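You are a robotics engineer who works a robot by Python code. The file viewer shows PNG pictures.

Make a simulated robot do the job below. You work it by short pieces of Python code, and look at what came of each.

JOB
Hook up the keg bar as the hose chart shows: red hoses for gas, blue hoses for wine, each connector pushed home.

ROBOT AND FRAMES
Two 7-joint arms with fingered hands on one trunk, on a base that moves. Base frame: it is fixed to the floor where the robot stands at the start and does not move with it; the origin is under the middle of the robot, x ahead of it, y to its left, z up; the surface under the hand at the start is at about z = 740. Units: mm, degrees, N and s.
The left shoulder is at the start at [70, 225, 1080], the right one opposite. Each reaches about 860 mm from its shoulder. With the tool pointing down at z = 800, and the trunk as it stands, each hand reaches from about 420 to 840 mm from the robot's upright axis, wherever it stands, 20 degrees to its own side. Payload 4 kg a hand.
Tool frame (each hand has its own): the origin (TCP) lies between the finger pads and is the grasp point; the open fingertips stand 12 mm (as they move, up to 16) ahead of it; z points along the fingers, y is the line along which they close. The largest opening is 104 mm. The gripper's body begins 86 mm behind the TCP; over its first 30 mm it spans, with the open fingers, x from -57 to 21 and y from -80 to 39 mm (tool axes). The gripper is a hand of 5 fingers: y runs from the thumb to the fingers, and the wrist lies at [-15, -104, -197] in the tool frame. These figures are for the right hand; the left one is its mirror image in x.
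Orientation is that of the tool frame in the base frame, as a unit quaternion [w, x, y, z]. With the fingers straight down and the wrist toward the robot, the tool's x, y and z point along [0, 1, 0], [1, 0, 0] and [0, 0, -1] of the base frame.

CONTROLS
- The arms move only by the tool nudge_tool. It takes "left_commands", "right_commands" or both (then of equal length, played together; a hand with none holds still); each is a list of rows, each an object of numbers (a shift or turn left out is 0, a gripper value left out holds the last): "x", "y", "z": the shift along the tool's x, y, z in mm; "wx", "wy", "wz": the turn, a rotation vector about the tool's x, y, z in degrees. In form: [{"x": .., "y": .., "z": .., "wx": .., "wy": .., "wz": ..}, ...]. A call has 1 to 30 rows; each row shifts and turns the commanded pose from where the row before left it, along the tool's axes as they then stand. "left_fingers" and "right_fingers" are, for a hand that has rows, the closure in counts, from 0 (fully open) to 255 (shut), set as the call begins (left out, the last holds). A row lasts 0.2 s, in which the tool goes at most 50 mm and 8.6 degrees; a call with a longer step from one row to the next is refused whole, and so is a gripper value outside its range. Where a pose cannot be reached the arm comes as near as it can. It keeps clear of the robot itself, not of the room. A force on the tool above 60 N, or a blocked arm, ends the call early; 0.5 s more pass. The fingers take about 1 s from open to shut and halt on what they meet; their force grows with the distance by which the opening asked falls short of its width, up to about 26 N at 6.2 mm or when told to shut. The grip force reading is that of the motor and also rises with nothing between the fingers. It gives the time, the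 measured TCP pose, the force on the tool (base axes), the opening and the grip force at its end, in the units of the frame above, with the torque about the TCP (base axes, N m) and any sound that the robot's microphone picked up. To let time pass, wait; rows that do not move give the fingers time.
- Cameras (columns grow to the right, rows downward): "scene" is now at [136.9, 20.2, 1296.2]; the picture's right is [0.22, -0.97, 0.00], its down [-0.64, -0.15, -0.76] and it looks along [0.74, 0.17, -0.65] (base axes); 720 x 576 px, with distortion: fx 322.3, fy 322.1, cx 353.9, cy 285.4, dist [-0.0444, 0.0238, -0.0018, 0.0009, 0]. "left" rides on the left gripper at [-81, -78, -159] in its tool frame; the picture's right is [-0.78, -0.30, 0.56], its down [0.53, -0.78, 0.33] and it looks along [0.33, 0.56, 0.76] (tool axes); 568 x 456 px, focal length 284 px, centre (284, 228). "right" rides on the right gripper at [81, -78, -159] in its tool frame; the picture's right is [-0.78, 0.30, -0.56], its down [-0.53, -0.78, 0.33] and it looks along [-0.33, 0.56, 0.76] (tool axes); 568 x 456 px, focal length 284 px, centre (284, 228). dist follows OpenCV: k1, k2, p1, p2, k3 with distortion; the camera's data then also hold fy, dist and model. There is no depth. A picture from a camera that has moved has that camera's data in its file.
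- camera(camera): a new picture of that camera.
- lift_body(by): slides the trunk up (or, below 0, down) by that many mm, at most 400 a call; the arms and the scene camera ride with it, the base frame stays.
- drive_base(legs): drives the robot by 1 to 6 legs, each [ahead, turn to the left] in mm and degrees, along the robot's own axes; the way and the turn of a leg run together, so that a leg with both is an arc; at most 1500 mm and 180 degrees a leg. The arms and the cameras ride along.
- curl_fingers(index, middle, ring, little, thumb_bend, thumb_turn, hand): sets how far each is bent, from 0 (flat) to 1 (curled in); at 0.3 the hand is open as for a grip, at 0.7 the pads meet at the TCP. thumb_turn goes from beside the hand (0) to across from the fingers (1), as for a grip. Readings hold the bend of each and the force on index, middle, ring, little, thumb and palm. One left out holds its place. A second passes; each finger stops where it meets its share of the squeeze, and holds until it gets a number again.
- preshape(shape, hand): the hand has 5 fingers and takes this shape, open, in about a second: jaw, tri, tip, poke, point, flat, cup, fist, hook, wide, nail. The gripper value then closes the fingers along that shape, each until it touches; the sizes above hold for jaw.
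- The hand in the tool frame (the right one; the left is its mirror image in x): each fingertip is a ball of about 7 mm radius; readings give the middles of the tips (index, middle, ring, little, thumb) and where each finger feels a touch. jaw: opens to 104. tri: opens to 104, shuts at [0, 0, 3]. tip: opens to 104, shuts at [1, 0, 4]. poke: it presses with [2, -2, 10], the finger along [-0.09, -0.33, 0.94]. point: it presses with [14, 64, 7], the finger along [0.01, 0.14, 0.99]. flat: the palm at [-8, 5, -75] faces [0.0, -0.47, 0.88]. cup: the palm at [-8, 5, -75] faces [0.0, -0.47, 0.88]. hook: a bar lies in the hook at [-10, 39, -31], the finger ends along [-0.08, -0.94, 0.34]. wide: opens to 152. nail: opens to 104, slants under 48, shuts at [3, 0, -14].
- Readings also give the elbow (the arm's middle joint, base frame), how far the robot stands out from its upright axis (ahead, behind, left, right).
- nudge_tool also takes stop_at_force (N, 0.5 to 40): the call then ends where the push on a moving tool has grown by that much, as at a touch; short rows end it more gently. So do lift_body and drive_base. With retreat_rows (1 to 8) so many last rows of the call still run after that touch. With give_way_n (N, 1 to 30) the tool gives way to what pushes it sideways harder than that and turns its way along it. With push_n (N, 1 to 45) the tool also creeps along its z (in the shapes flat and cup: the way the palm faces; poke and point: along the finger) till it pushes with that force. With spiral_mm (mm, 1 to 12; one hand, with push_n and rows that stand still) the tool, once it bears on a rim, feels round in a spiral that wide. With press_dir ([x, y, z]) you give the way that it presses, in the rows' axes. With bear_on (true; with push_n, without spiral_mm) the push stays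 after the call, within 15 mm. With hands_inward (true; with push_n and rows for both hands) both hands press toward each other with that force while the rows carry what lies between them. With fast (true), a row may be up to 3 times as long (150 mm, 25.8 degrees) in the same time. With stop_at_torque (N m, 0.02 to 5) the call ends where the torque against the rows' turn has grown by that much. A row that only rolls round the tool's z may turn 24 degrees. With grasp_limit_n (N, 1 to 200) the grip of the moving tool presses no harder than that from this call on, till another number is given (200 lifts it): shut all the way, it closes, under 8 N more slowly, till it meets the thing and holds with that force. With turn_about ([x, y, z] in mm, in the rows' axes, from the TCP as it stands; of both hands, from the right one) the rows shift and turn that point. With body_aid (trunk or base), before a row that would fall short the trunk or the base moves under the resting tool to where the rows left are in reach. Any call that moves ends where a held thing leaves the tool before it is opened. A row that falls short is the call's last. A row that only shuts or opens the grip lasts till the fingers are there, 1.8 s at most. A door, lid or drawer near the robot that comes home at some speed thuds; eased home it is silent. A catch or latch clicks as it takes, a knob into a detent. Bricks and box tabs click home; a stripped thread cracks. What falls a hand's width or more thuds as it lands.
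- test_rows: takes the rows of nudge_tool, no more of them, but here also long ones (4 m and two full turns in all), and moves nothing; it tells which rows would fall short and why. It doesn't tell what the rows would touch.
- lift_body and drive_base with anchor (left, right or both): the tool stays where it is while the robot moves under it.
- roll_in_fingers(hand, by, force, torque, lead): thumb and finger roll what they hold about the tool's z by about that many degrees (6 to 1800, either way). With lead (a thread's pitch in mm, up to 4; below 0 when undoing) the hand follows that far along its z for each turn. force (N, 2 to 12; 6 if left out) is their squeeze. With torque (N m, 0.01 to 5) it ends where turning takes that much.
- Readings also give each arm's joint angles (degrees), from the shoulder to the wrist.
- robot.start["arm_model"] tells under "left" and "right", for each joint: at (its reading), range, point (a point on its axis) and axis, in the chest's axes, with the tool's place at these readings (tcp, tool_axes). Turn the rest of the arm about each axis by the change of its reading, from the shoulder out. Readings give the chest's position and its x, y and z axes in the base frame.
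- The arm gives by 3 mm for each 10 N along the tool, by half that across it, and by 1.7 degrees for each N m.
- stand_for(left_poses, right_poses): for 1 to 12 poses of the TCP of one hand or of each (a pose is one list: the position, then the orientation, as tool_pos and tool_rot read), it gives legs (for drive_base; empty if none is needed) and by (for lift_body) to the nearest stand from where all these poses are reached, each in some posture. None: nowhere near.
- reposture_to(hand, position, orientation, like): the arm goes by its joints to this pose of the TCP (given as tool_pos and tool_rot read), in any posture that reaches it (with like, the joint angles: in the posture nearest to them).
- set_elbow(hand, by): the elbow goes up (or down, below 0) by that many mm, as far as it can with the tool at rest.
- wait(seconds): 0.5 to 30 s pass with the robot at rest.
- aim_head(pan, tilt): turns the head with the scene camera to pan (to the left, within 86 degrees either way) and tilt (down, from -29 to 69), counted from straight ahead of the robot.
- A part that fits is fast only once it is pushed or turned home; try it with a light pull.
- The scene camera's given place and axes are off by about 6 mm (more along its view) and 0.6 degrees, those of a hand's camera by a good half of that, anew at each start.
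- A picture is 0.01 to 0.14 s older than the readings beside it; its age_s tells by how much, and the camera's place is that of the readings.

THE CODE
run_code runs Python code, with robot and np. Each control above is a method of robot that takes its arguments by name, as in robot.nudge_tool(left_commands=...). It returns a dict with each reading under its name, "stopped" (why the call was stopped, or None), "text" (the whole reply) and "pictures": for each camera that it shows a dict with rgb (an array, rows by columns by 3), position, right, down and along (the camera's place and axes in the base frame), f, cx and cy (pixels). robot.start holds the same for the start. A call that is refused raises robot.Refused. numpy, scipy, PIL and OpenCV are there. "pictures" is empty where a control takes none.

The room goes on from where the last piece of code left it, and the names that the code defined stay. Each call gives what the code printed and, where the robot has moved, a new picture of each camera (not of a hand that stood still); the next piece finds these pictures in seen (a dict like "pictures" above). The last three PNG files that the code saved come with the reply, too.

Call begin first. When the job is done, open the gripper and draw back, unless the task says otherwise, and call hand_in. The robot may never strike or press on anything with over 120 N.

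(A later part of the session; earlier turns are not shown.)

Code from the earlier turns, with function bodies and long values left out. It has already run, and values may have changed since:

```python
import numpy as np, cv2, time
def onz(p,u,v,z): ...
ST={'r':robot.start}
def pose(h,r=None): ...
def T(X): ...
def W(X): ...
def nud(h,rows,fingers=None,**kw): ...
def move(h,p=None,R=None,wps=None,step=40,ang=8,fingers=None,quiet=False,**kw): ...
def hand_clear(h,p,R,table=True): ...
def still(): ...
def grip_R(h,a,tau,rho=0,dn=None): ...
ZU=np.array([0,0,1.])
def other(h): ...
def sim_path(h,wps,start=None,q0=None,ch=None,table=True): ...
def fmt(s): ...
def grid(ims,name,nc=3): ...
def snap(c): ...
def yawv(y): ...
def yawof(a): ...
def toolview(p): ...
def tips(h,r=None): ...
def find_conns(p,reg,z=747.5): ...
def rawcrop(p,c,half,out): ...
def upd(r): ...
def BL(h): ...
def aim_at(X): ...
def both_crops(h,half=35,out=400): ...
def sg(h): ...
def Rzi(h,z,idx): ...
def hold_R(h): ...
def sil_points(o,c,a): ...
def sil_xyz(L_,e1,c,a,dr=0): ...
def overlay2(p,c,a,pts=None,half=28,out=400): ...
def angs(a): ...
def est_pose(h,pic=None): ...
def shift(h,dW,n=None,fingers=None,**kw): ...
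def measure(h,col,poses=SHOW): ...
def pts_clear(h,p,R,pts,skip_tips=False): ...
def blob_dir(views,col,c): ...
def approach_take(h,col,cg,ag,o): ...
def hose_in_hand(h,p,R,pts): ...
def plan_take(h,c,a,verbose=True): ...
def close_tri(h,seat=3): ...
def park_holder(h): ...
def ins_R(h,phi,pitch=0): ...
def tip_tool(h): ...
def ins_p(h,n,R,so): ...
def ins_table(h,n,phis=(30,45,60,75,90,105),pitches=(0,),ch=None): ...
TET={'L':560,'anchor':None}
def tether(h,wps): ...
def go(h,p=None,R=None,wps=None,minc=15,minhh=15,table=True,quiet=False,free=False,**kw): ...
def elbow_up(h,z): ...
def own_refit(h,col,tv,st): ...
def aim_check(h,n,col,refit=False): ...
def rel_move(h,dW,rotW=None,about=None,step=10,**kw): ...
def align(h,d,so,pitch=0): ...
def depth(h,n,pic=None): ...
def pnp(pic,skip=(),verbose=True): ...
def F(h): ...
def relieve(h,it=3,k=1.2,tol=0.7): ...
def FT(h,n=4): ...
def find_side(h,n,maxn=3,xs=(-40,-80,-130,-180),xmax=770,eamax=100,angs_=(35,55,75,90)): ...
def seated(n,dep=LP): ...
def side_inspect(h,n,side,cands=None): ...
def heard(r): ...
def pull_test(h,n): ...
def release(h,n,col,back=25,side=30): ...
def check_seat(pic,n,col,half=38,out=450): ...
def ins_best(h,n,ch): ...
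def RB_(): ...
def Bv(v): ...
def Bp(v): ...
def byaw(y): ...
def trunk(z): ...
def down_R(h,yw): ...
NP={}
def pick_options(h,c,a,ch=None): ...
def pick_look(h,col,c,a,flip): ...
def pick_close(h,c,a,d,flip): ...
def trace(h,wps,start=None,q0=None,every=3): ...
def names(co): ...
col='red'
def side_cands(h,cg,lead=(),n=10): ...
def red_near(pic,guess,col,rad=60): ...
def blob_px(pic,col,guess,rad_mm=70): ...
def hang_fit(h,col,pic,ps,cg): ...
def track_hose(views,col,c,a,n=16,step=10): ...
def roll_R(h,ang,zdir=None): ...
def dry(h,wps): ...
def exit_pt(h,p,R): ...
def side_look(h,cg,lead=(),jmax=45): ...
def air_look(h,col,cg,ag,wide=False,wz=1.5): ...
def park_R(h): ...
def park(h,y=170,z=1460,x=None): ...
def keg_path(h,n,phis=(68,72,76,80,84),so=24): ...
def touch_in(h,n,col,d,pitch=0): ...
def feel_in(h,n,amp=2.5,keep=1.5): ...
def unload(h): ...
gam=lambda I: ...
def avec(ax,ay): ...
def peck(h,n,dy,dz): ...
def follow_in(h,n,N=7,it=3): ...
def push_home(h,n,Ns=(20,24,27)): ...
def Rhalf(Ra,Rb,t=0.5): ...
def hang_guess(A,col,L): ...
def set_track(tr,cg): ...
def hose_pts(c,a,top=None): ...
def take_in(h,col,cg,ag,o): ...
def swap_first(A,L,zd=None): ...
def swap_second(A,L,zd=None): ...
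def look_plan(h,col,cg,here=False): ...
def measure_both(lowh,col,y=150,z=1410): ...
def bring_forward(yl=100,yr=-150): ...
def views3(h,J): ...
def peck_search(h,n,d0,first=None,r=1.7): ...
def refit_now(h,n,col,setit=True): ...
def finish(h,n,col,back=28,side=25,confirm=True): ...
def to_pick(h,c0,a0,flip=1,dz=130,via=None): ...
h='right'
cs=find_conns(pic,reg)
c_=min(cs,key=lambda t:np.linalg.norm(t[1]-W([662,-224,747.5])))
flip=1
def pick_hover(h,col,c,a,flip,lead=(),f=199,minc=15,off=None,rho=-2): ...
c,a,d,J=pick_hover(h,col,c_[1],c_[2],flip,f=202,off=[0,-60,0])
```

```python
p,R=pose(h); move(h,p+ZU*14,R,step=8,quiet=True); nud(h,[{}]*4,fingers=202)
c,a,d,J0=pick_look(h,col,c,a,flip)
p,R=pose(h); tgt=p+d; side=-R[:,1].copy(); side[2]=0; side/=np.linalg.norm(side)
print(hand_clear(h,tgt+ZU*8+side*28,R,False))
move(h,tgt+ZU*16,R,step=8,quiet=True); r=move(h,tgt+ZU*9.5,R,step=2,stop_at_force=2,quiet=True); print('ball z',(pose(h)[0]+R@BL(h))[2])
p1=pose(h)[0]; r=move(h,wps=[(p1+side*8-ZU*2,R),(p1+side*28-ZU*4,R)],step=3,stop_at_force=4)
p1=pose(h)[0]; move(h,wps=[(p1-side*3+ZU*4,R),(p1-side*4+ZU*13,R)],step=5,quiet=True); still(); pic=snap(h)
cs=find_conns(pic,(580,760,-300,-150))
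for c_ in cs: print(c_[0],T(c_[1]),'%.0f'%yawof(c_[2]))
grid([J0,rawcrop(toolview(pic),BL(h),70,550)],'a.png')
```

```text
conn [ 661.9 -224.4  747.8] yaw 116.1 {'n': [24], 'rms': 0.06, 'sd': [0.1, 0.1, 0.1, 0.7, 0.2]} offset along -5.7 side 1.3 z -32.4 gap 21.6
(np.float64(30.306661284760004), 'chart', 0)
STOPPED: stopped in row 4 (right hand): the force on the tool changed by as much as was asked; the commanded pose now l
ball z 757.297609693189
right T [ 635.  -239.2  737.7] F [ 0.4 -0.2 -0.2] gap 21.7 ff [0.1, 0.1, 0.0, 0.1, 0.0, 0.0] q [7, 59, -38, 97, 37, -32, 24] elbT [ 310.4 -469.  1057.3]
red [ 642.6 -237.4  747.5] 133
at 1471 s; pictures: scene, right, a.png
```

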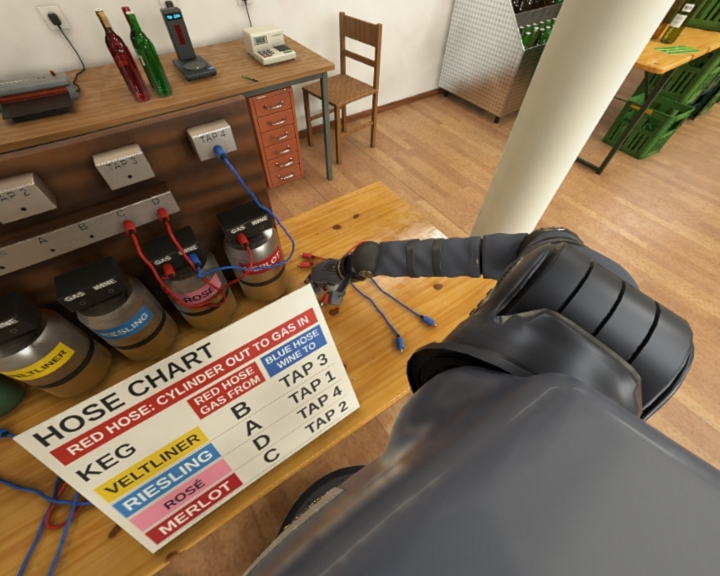

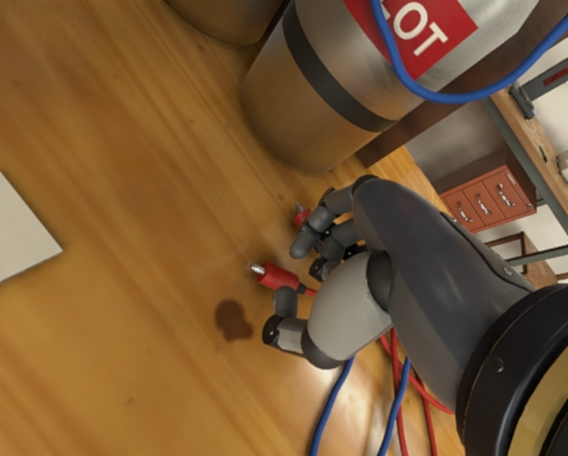

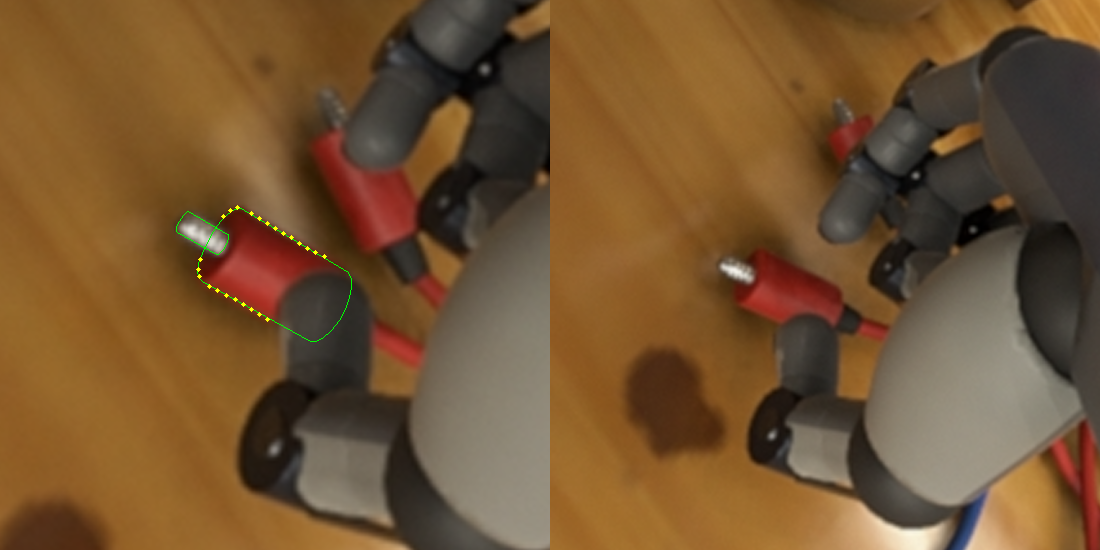

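```python
c,a,d,J=pick_look(h,col,cs[0][1],cs[0][2],flip)
R=grip_R(h,a,0,-2); p=c-R@BL(h); go(h,p+ZU*17,R,table=False,step=8,quiet=True)
c,a,d,J=pick_look(h,col,c,a,flip); grid([J]+pick_close(h,c,a,d,flip),'a.png')
```

```text
conn [ 640.6 -237.2  747.8] yaw 122.3 {'n': [26], 'rms': 0.05, 'sd': [0.1, 0.1, 0.1, 0.5, 0.2]} offset along -1.6 side -0.1 z -19.0 gap 21.7
conn [ 640.2 -236.5  747.8] yaw 122.2 {'n': [27], 'rms': 0.05, 'sd': [0.1, 0.1, 0.1, 0.5, 0.2]} offset along 1.1 side 1.9 z -17.2 gap 21.7
STOPPED: stopped in row 5 (right hand): the force on the tool changed by as much as was asked; the commanded pose now l
touch ball z 746.7 [-0.2 -0.1  0.6]
right T [ 638.5 -240.2  732.3] F [ 0.1 -0.4  3.7] gap 12.2 ff [7.2, 0.0, 0.0, 0.0, 5.5, 0.0] q [12, 60, -44, 93, 48, -27, 11] elbT [ 324.6 -466.8 1064.7]
[[4.0, 12.9, -13.8], [3.2, -14.3, -16.6]]
right T [ 640.5 -240.1  754.2] F [ 0.5  0.1 -1.1] gap 9.3 ff [8.6, 0.0, 0.0, 0.0, 8.6, 0.1] q [12, 63, -43, 97, 49, -29, 13] elbT [ 319.4 -473.  1075.3]
[[3.6, 11.0, -13.8], [3.4, -14.0, -15.0]]
at 1482 s; pictures: scene, right, a.png
```

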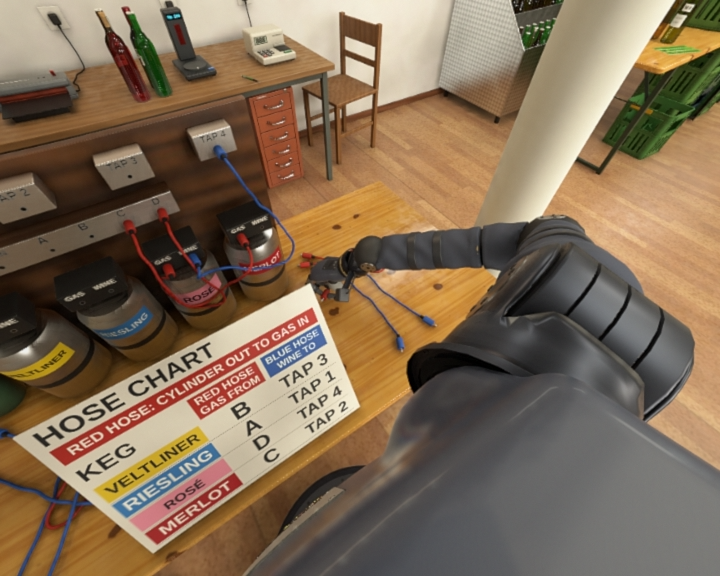

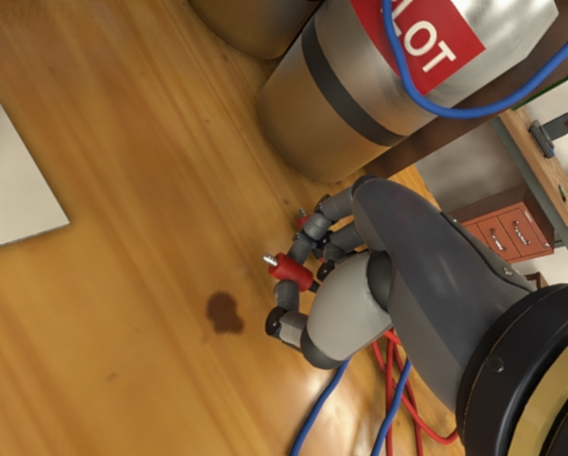

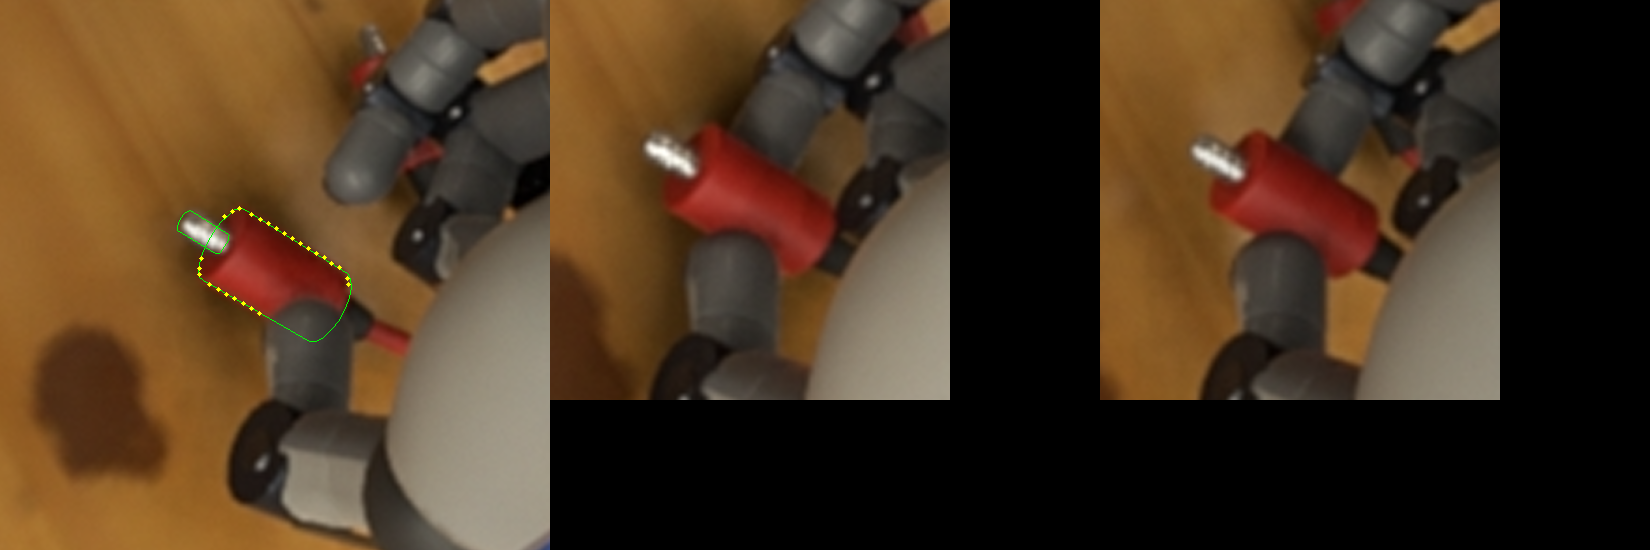

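```python
p,R=pose(h); Rl=grip_R(h,ZU,-5,0,dn=yawv(75))
wps=[(W([645,-300,830]),R),(W([680,-400,950]),Rhalf(R,Rl,0.6)),(W([690,-500,1020]),Rl)]; dry(h,wps)
go(h,wps=wps,step=16,ang=5,table=False,stop_at_force=3)
aim_at(W([690,-380,800])); ps=snap('scene'); grid([rawcrop(ps,W([690,-380,830]),250,900)],'a.png')
```

```text
right [645, -300, 830] hand 39 table#22 arm 126 self 213 hh 575 jump 6 m 42 fail None q [23, 80, -53, 102, 69, -25, 5]
right [680, -400, 950] hand 107 table#22 arm 124 self 222 hh 604 jump 25 m 5 fail None q [-15, 71, 6, 72, 148, -51, -34]
right [690, -500, 1020] hand 38 pillar#2 arm 36 self 208 hh 760 jump 4 m 14 fail None q [-3, 61, 18, 49, 148, -70, -11]
right T [ 689.5 -501.3 1020.5] F [ 0.1 -1.7 -0.5] gap 9.3 ff [8.6, 0.0, 0.1, 0.1, 8.7, 0.1] q [-1, 60, 21, 48, 143, -71, -9] elbT [ 292.6 -482.6 1072.2]
at 1499 s; pictures: scene, right, a.png
```

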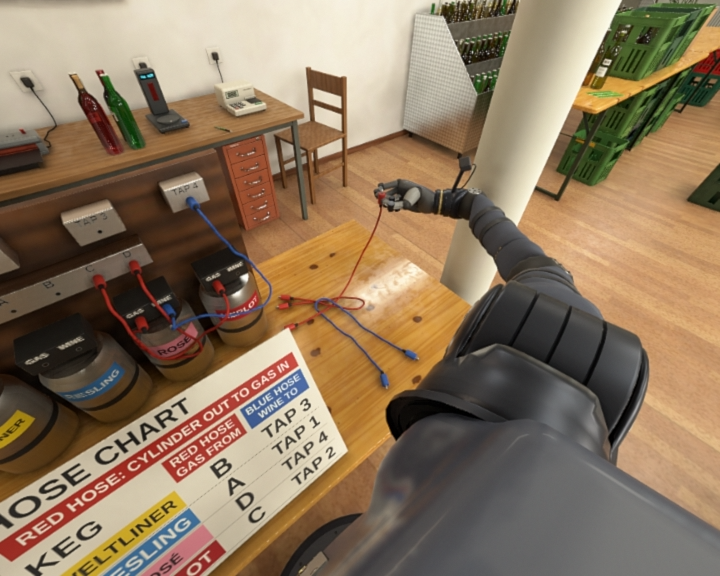

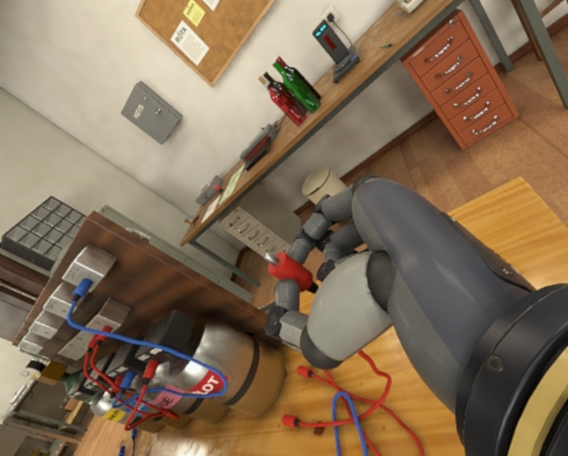

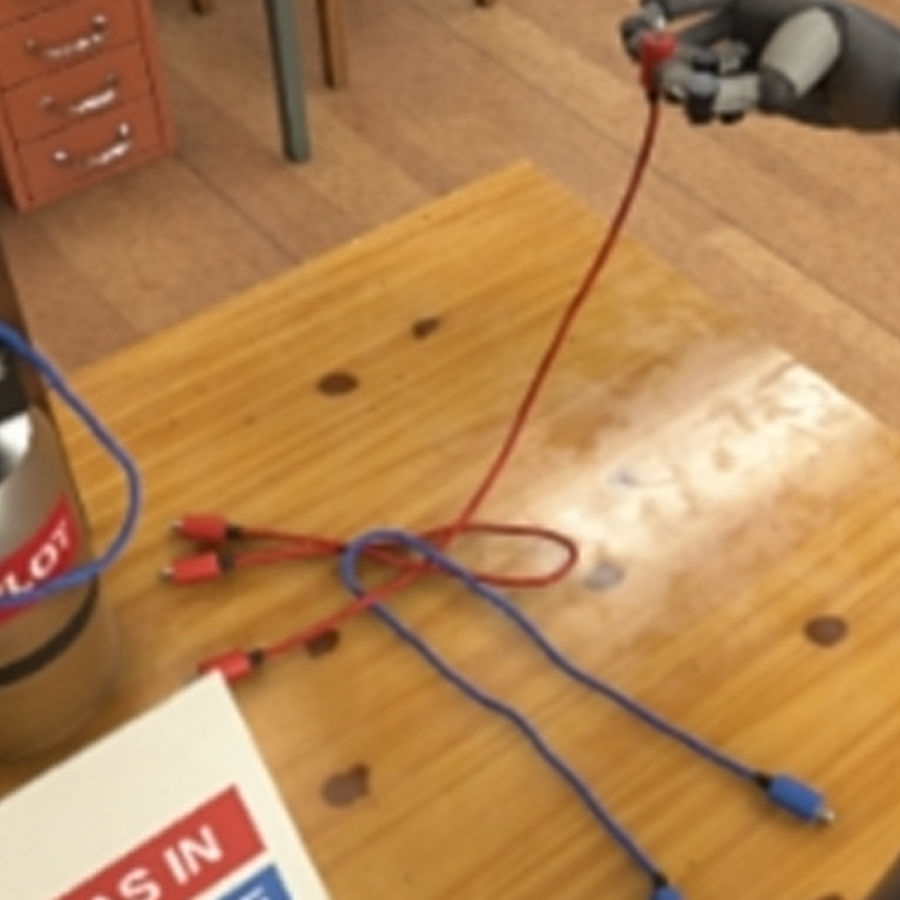

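```python
ims=[]
for z_,y_ in((1090,-495),(1160,-485),(1230,-470)):
    r=go(h,W([700,y_,z_]),Rl,step=10,stop_at_force=2.5); ps=snap('scene'); ims.append(rawcrop(ps,W([690,-370,800]),170,560))
    if r['stopped']: break
grid(ims,'a.png')
```

```text
right T [ 700.  -495.2 1090.6] F [-0.5  0.8 -1. ] gap 9.8 ff [8.5, 0.0, 0.0, 0.0, 8.6, 0.0] q [-4, 62, 29, 58, 138, -67, 3] elbT [ 284.1 -492.5 1084.5]
right T [ 700.  -483.7 1159.4] F [ 0.1  0.8 -0.5] gap 9.8 ff [8.6, 0.1, 0.1, 0.0, 8.6, 0.0] q [-10, 66, 36, 66, 138, -64, 12] elbT [ 274.4 -506.4 1110.7]
right T [ 697.7 -470.3 1229.7] F [ 0.3  0.  -0.2] gap 9.5 ff [8.2, 0.0, 0.0, 0.1, 8.2, 0.0] q [-14, 71, 43, 72, 136, -61, 22] elbT [ 273.4 -515.6 1136.4]
at 1510 s; pictures: scene, right, a.png
```

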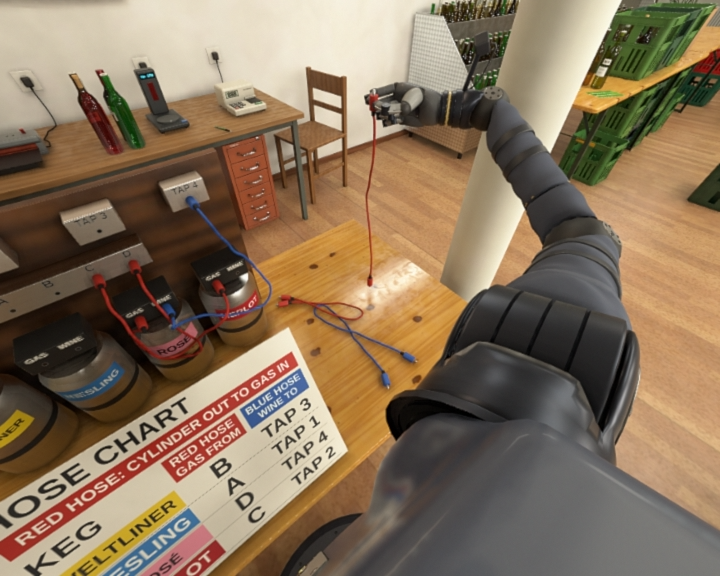

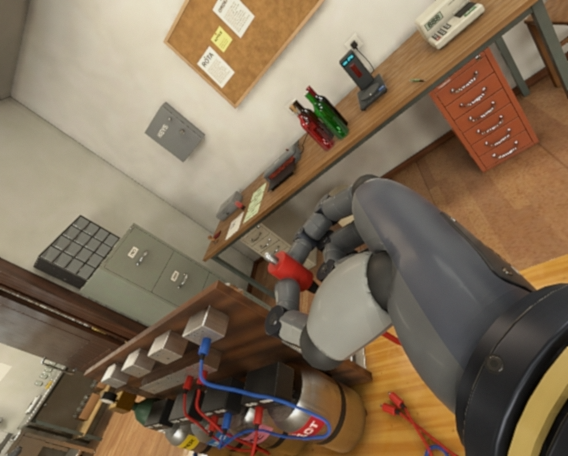

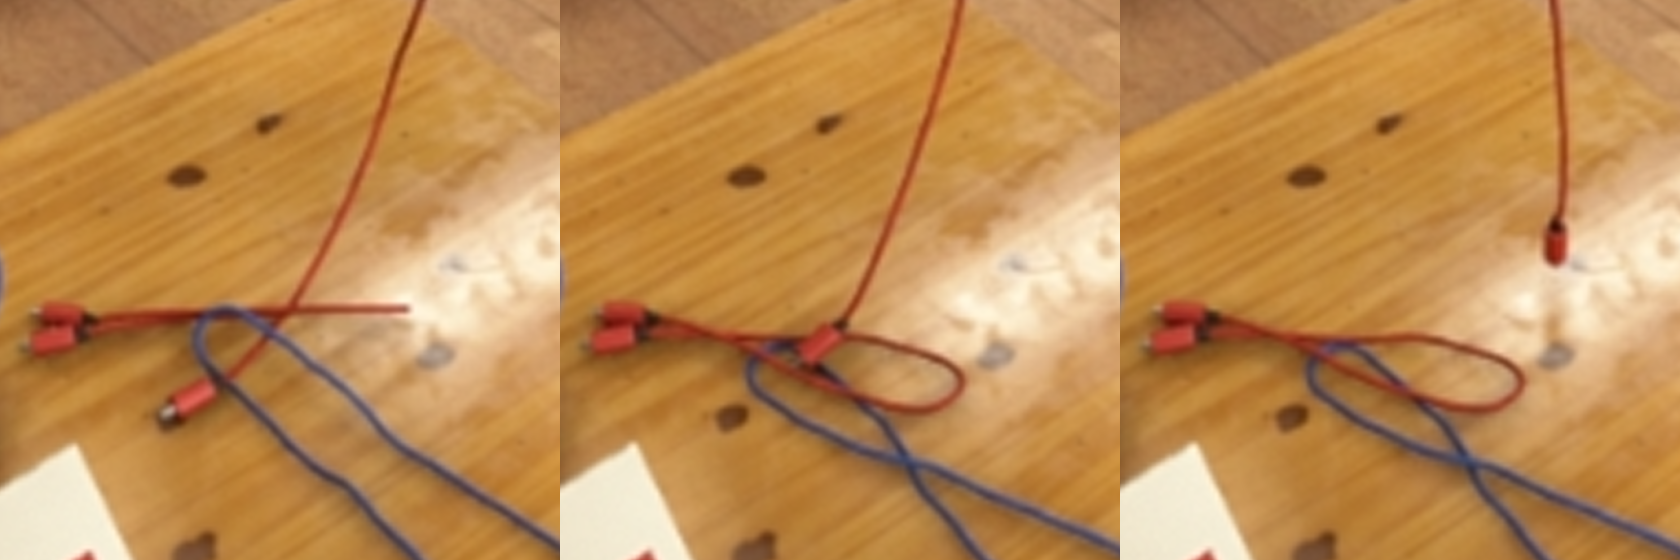

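```python
def carry_mid(h,L,first=None):
    s=sg(h)
    if first is not None: go(h,W(first),pose(h)[1],step=20,quiet=True)
    trunk(1420); zt=1610+(L-430)*0.95
    Rup=grip_R(h,ZU,5,0,dn=yawv(115*s)) if NP[h]>0 else Rzi(h,W([.6,s,-.1]),-ZU)
    wps=[(W([620,-340*s if h=='right' else 400,zt]),Rhalf(pose(h)[1],Rup,0.6)),(W([480,-20*s,zt]),Rup)]; dry(h,wps)
    go(h,wps=wps,step=20,ang=6)
    upd(robot.aim_head(pan=-8,tilt=55)); nud(other(h),[{}]*2,fingers=165); upd(robot.wait(seconds=7))
    return hang_guess(h,col,L+27)
g,b,ps=carry_mid(h,430,[700,-390,1260])
h='left'; cg=onz(ps,*b[0][0],g[2]); cg,ag,tr,oo=look_plan(h,col,cg)
```

```text
right [620, -340, 1610] hand 143 pillar#2 arm 140 self 226 hh 664 jump 6 m 12 fail None q [-8, 86, 47, 82, 152, -69, 41]
right [480, -20, 1610] hand 170 pillar#2 arm 167 self 214 hh 360 jump 28 m 12 fail None q [66, 69, -26, 132, 114, -32, 93]
right T [ 477.2  -21.6 1609.8] F [-0.4 -0.5 -0.7] gap 9.9 ff [8.5, 0.0, 0.0, 0.1, 8.5, 0.0] q [-31, 101, 63, 132, 165, -16, 49] elbT [ 332.8 -504.6 1483. ]
guess px [386.9 320.5] [([393.0, 327.0], 205), ([376.0, 291.0], 111), ([354.0, 292.0], 236)]
left T [ 521.9   41.7 1184.9] F [ 0.1  0.4 -0.2] gap 35.3 ff [0.1, 0.1, 0.1, 0.0, 0.0, 0.0] q [35, 37, -56, 105, 136, -44, -124] elbT [ 244.1  451.5 1198.8]
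hand px [365.9 192.4] scene [([393.0, 327.0], 193)] guess px [393.2 324.7]
tri [ 467.6  -32.2 1153.9] [1.7 1.7]
[ 469.6  -32.8 1154.2] [ 0. -0. -1.] {'n': [24, 31], 'rms': 0.14, 'sd': [0.1, 0.1, 0.2, 1.1, 0.8]}
[[0, 0, 22], [1, -3, 42], [1, -3, 62], [1, -2, 82], [6, -1, 101], [12, 0, 120], [17, 0, 139]]
take lean 30 idx [-1.0, 0.2, -0.0] hose clear 7 vis 24 [84, 5, -99, 78, 133, -70, -41]
take lean 25 idx [-0.9, -0.3, -0.0] hose clear 1 vis 24 [100, 14, -116, 102, 134, -30, -17]
take lean 25 idx [-0.6, -0.8, -0.0] hose clear 2 vis 18 [34, 9, -48, 118, 49, -85, 27]
at 1535 s; pictures: scene, right, left, a.png
```

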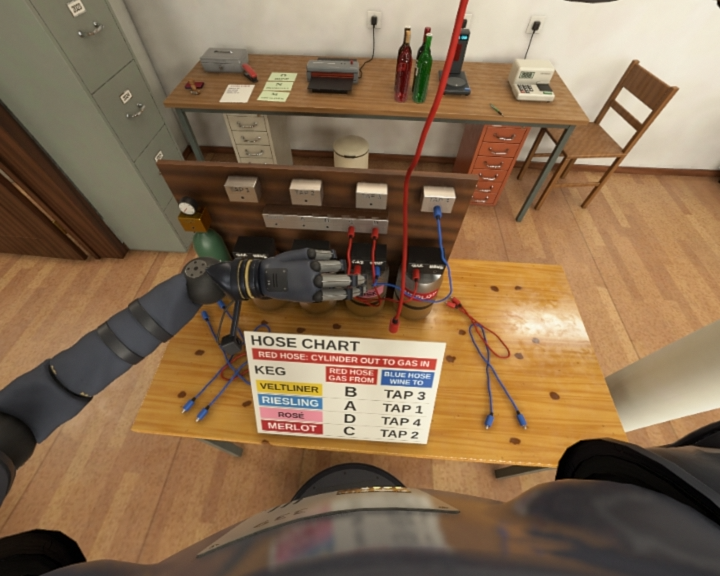

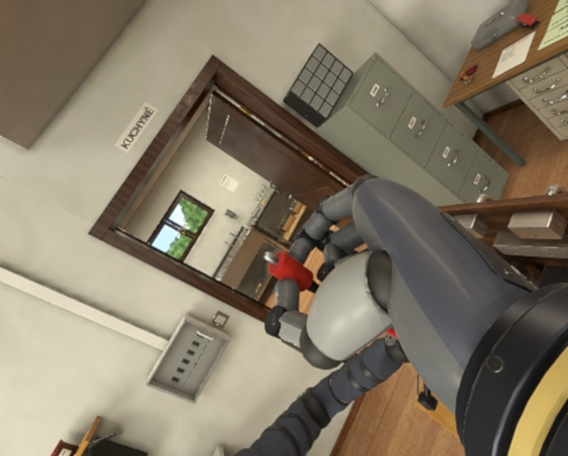

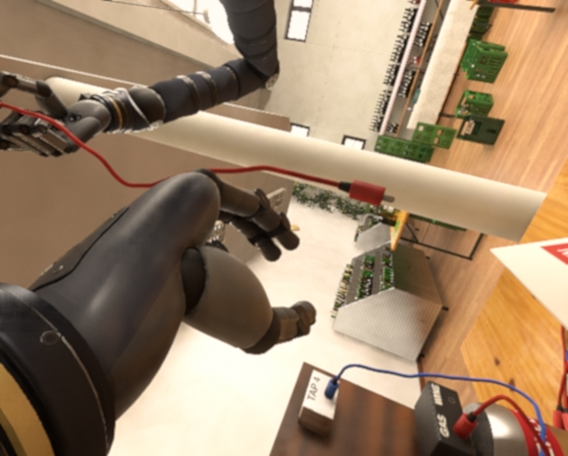

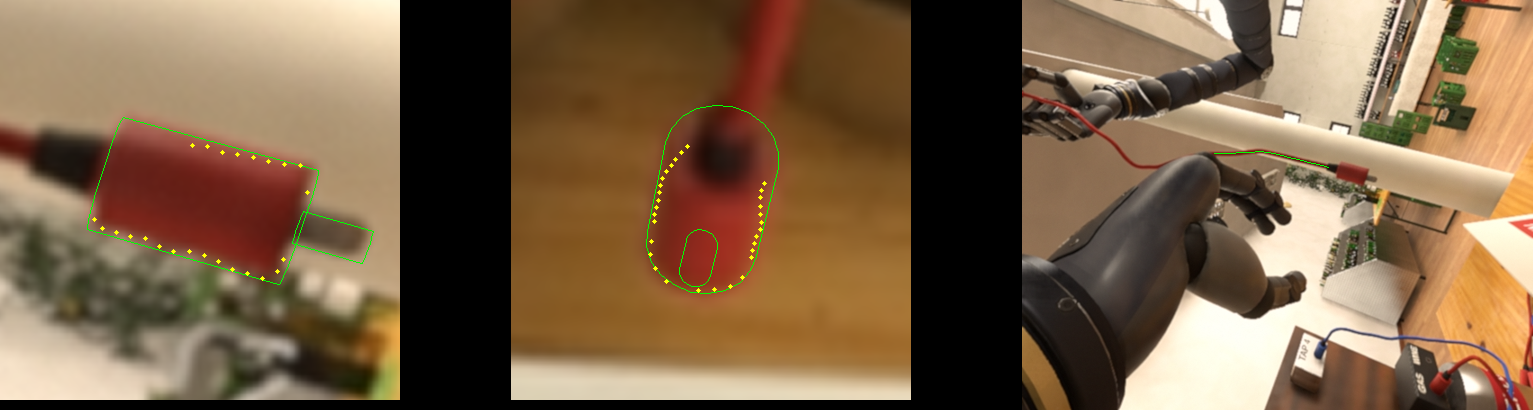

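```python
GC=np.array([0,0,6.])
def pick_plan(oo,want=(-1,0,0),maxlean=25):
    c=[o for o in oo if o[2]<=maxlean and o[7][5]<-28] or oo
    o=max(c,key=lambda o:T(o[4])@np.array(want)*10+o[0]*0.3); print('chosen lean',o[2],'idx',np.round(T(o[4]),1),'clear %.0f'%o[5],np.round(o[7]).astype(int).tolist()); return o
oo=plan_take(h,cg,ag,False); o=pick_plan(oo)
c2,a2,d=take_in(h,col,cg,ag,o)
```

```text
chosen lean 25 idx [-1.  -0.1 -0. ] clear 0 [92, 11, -108, 92, 134, -47, -30]
approach clear 28
conn [ 468.3  -32.6 1156.3] in tool [-17.4  -2.1   5.7] ax 24.7 ay 1.1 {'n': [33, 36], 'rms': 0.1, 'sd': [0.0, 0.1, 0.3, 0.5, 0.3]} gap 35.3
[-16.8   0.7   8. ]
conn [ 468.6  -32.6 1155.9] in tool [0.2 1.  4.7] ax 25.9 ay 1.1 {'n': [29, 37], 'rms': 0.1, 'sd': [0.1, 0.1, 0.3, 0.6, 0.4]} gap 35.3
[-0.3 -1.   1.6] z side view 1154.2
at 1542 s; pictures: scene, left, a.png
```

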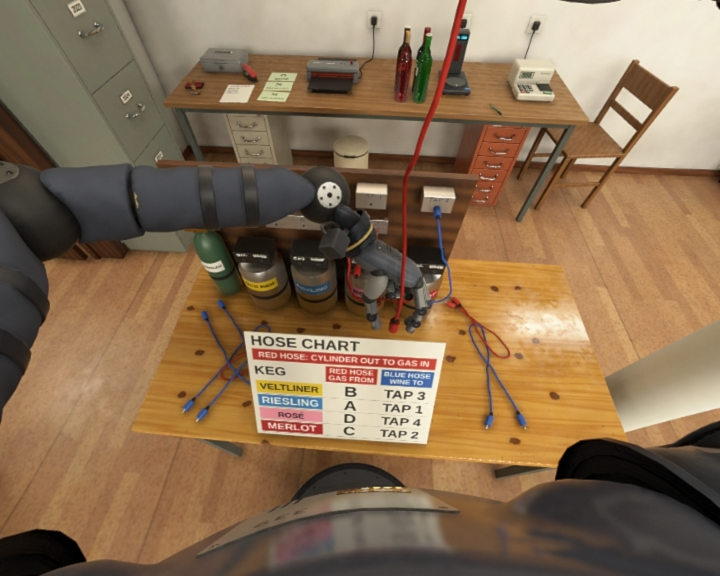

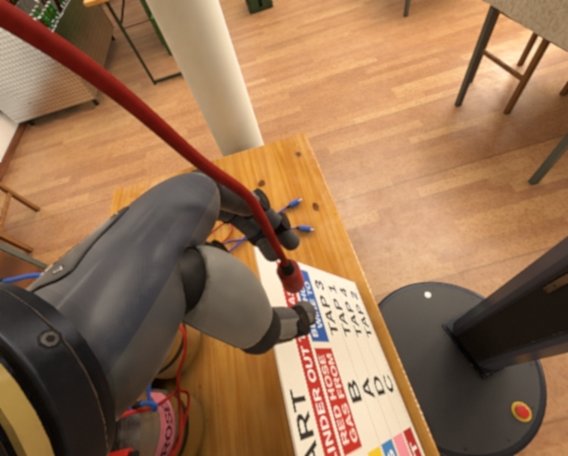

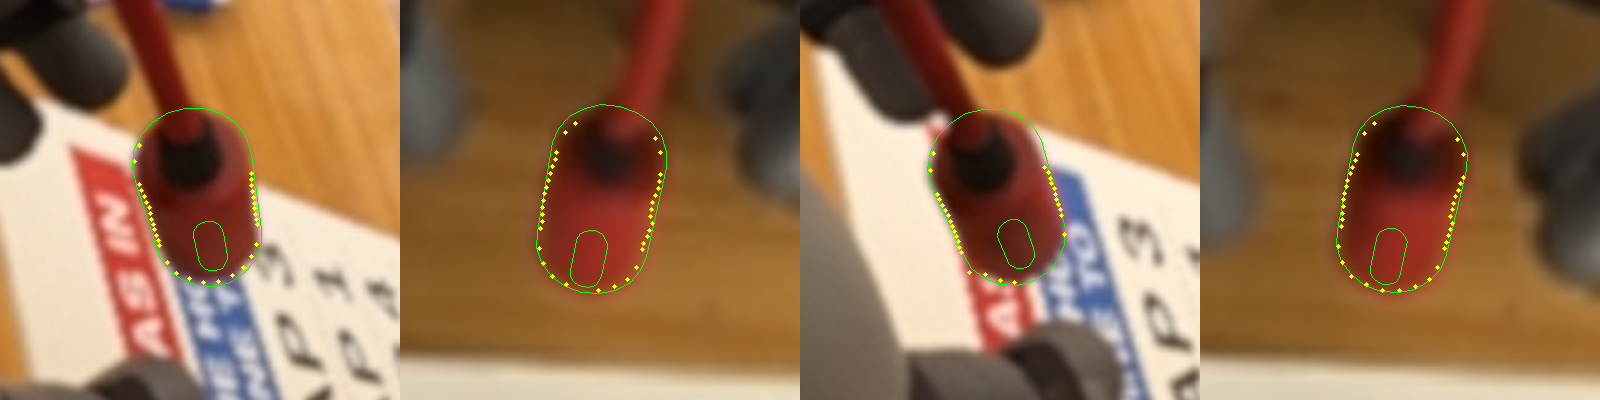

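```python
def tri_ok(h):
    t=tips(h); f=ST['r'][h+'_finger forces']; return abs(t[0][1]-t[1][1])<4.5 and min(f[0],f[1])>1.2
def close_on(h,d,L,kz=0.0):
    R=pose(h)[1]; dt=R.T@d; dt[2]*=kz; shift(h,R@dt,n=1); close_tri(h); TET['L']=L; TET['anchor']=None
    ims=both_crops(h); grid(ims,'a.png'); ok=tri_ok(h); print('tri ok',ok); return ok
if close_on(h,d,430): swap_first('right',430); upd(robot.aim_head(pan=-10,tilt=45))
```

```text
closed gap 7.3 [2.2, 5.2, 0.0, 0.1, 7.3, 0.1] [[-9.6, 9.6, 4.2], [9.2, 10.4, 2.9], [-1.2, -11.6, 3.2]]
tri ok True
right T [ 500.8 -190.7 1431.1] F [ 0.1  0.7 -0.6] gap 9.3 ff [8.0, 0.0, 0.0, 0.1, 8.2, 0.0] q [-51, 55, 59, 134, 163, -34, -4] elbT [ 149.4 -505.8 1300.6]
right T [ 509.7 -141.7 1340.5] F [-0.1 -0.1  0.8] gap 9.3 ff [8.0, 0.0, 0.0, 0.1, 8.1, 0.0] q [-8, 14, 30, 121, 140, -70, -68] elbT [ 209.3 -294.9 1102.2]
right T [ 509.9 -141.8 1340.5] F [-0.4 -0.2 -0.4] gap 9.3 ff [7.9, 0.1, 0.1, 0.0, 8.2, 0.0] q [-17, 33, 20, 121, 161, -58, -90] elbT [ 194.6 -402.  1150.6]
left T [ 490.8   40.3 1570. ] F [-0.4 -0.4 -0.6] gap 5.4 ff [4.0, 5.5, 0.0, 0.1, 7.0, 0.1] q [77, 27, -39, 103, 144, -62, -126] elbT [ 385.   435.5 1362.7]
at 1568 s; pictures: scene, right, left, a.png
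```

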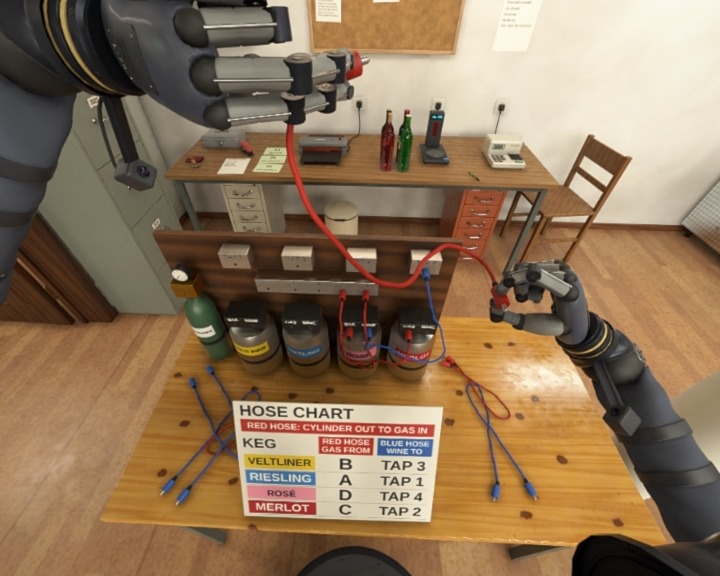

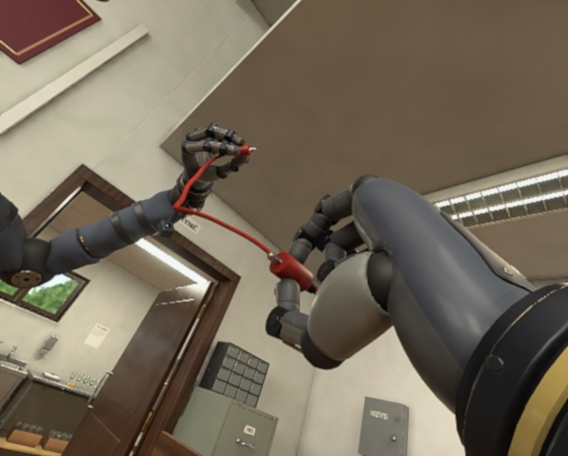

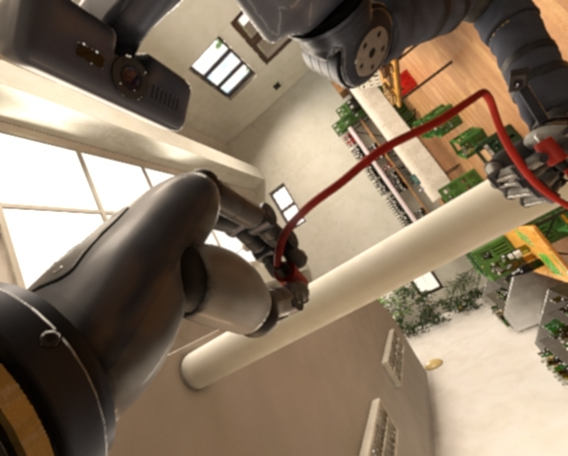

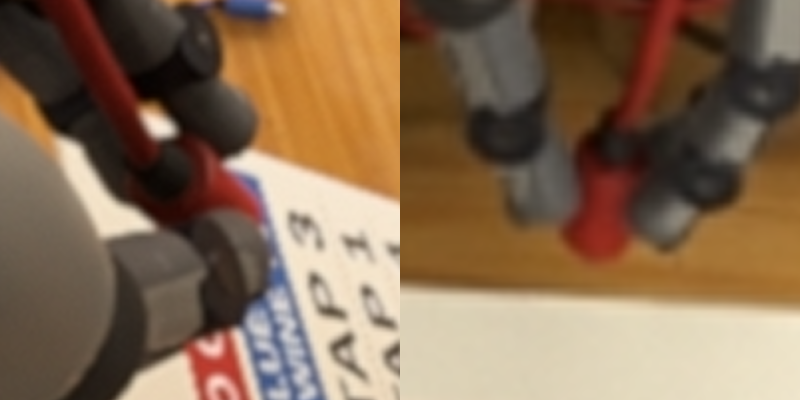

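```python
swap_second('right',430)
def after_release(h,col,L):
    upd(robot.preshape(shape='tri',hand=h)); nud(h,[{}]*2,fingers=165); upd(robot.aim_head(pan=-8,tilt=55)); upd(robot.wait(seconds=8))
    g=pose(other(h))[0]+W([-10,20*sg(h),-(L+10)]); return look_plan(h,col,g,here=True)
h='right'; cg,ag,tr,oo=after_release(h,col,430)
```

```text
right T [ 490.2    2.6 1199.9] F [ 0.3  0.  -0.2] gap 9.3 ff [8.3, 0.1, 0.0, 0.0, 8.2, 0.1] q [-3, 12, 2, 104, 128, -88, -130] elbT [ 234.9 -272.6 1093.5]
left T [ 491.1   18.7 1610.1] F [-0.4  0.4 -0.8] gap 6.0 ff [5.0, 6.6, 0.1, 0.0, 7.6, 0.0] q [83, 22, -39, 99, 143, -61, -122] elbT [ 396.9  413.3 1393. ]
right T [ 473.8  -85.8 1199. ] F [-0.2 -0.8  0.2] gap 43.7 ff [0.0, 0.1, 0.1, 0.1, 0.0, 0.0] q [-10, 19, 12, 105, 137, -96, -129] elbT [ 209.6 -320.2 1107.1]
right T [ 472.9  -85.3 1200.7] F [ 0.2  0.4 -0.1] gap 36.6 ff [0.0, 0.0, 0.0, 0.0, 0.1, 0.0] q [-9, 19, 12, 105, 137, -96, -129] elbT [ 207.4 -321.  1107.9]
hand px [181.9 257.3] scene [([331.0, 326.0], 192)] guess px [348.4 327.5]
tri [ 445.1   63.4 1185.5] [2.2 2.2]
[ 447.1   64.5 1184.8] [ 0.1  0.1 -1. ] {'n': [24, 29], 'rms': 0.19, 'sd': [0.1, 0.1, 0.2, 1.0, 0.7]}
[[-3, -2, 22], [-10, -2, 40], [-11, -1, 60], [-8, -1, 80], [-5, 2, 100], [-3, 5, 119], [-2, 12, 138], [0, 22, 155]]
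take lean 30 idx [-0.9, -0.3, -0.2] hose clear 4 vis 23 [78, 36, -85, 109, 116, -63, -27]
take lean 30 idx [-0.8, -0.6, -0.2] hose clear 4 vis 22 [72, 28, -75, 103, 113, -81, -34]
take lean 25 idx [-1.0, -0.1, -0.1] hose clear 0 vis 25 [87, 43, -96, 120, 108, -44, -12]
at 1601 s; pictures: scene, right, left, s.png, a.png
```

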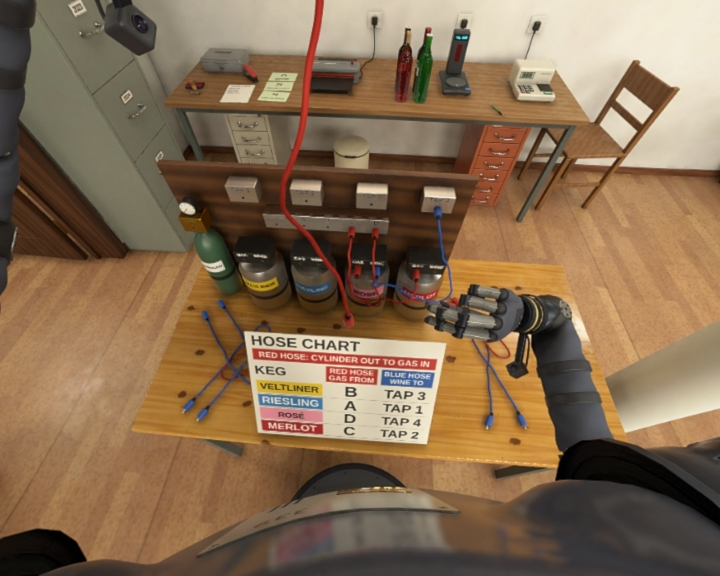

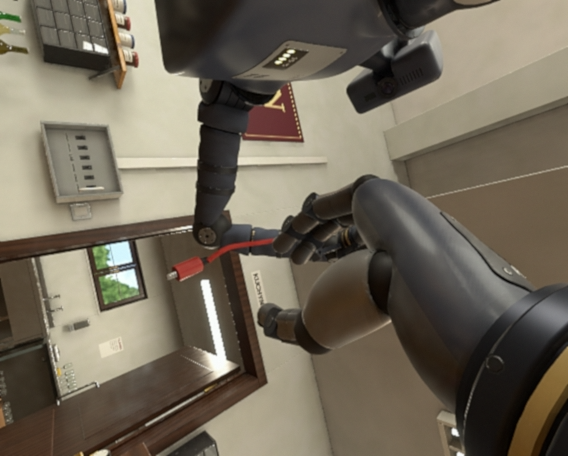

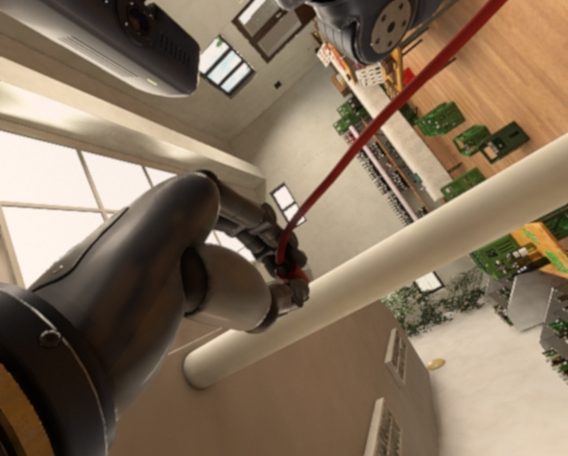

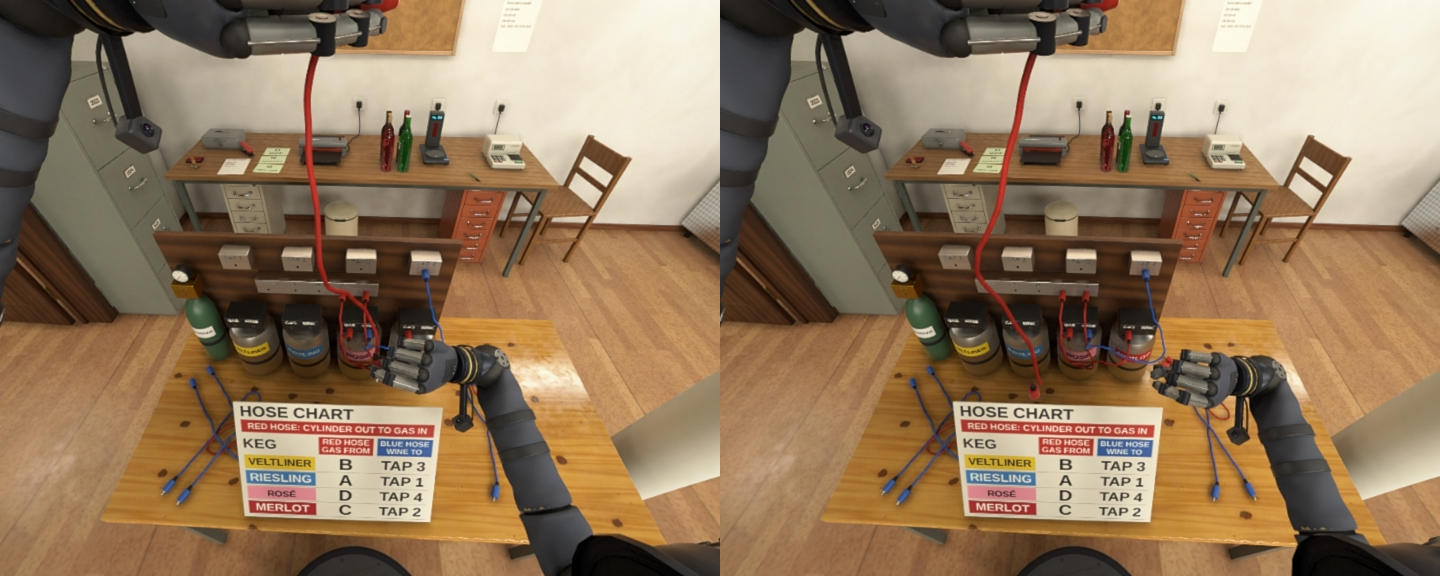

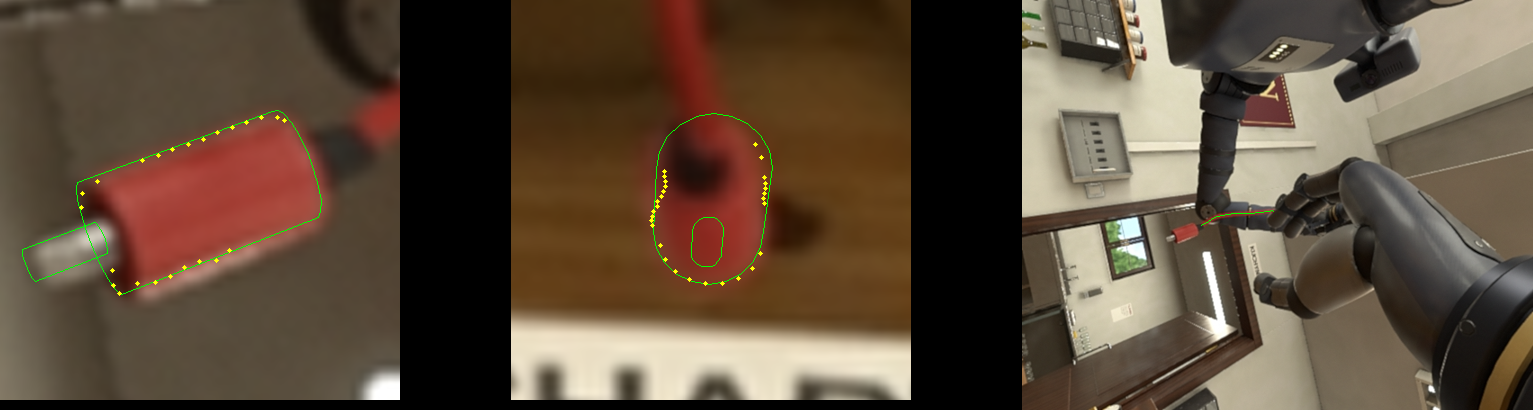

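```python
def wait_still(col,g,nmax=5):
    last=None
    for i in range(nmax):
        P=[]
        for k in range(3):
            ps=snap('scene'); b=blob_px(ps,col,g,60); P.append(b[0][0] if b else np.array([np.nan,np.nan])); upd(robot.wait(seconds=0.5))
        sp=np.ptp(np.array(P),axis=0).max(); print('swing px %.1f'%sp)
        if sp<1.0: return
        upd(robot.wait(seconds=4))
wait_still(col,cg); cg,ag,tr,oo=look_plan(h,col,cg,here=True)
```

```text
swing px 6.4
swing px 0.2
right T [ 472.9  -85.3 1200.7] F [ 0.8 -0.2  0.3] gap 36.6 ff [0.1, 0.0, 0.0, 0.0, 0.1, 0.1] q [-9, 19, 12, 105, 137, -96, -129] elbT [ 207.4 -321.  1107.9]
hand px [186.3 263.9] scene [([342.0, 321.0], 290), ([354.0, 292.0], 121)] guess px [332.2 317.8]
tri [ 454.    48.3 1184.1] [0.5 0.5]
[ 454.3   47.5 1182.3] [ 0.1  0.  -1. ] {'n': [23, 34], 'rms': 0.23, 'sd': [0.1, 0.1, 0.2, 0.9, 0.7]}
[[-3, -1, 22], [-10, 1, 40], [-11, 3, 60], [-9, 5, 80], [-7, 7, 100], [-5, 12, 119]]
take lean 25 idx [-1.0, -0.1, -0.1] hose clear 2 vis 26 [88, 44, -97, 119, 110, -48, -13]
take lean 30 idx [-0.8, -0.6, -0.1] hose clear 5 vis 22 [72, 29, -76, 102, 113, -84, -34]
take lean 25 idx [-0.9, -0.3, -0.1] hose clear 1 vis 24 [79, 38, -85, 112, 112, -64, -25]
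at 1611 s; pictures: scene, a.png
```

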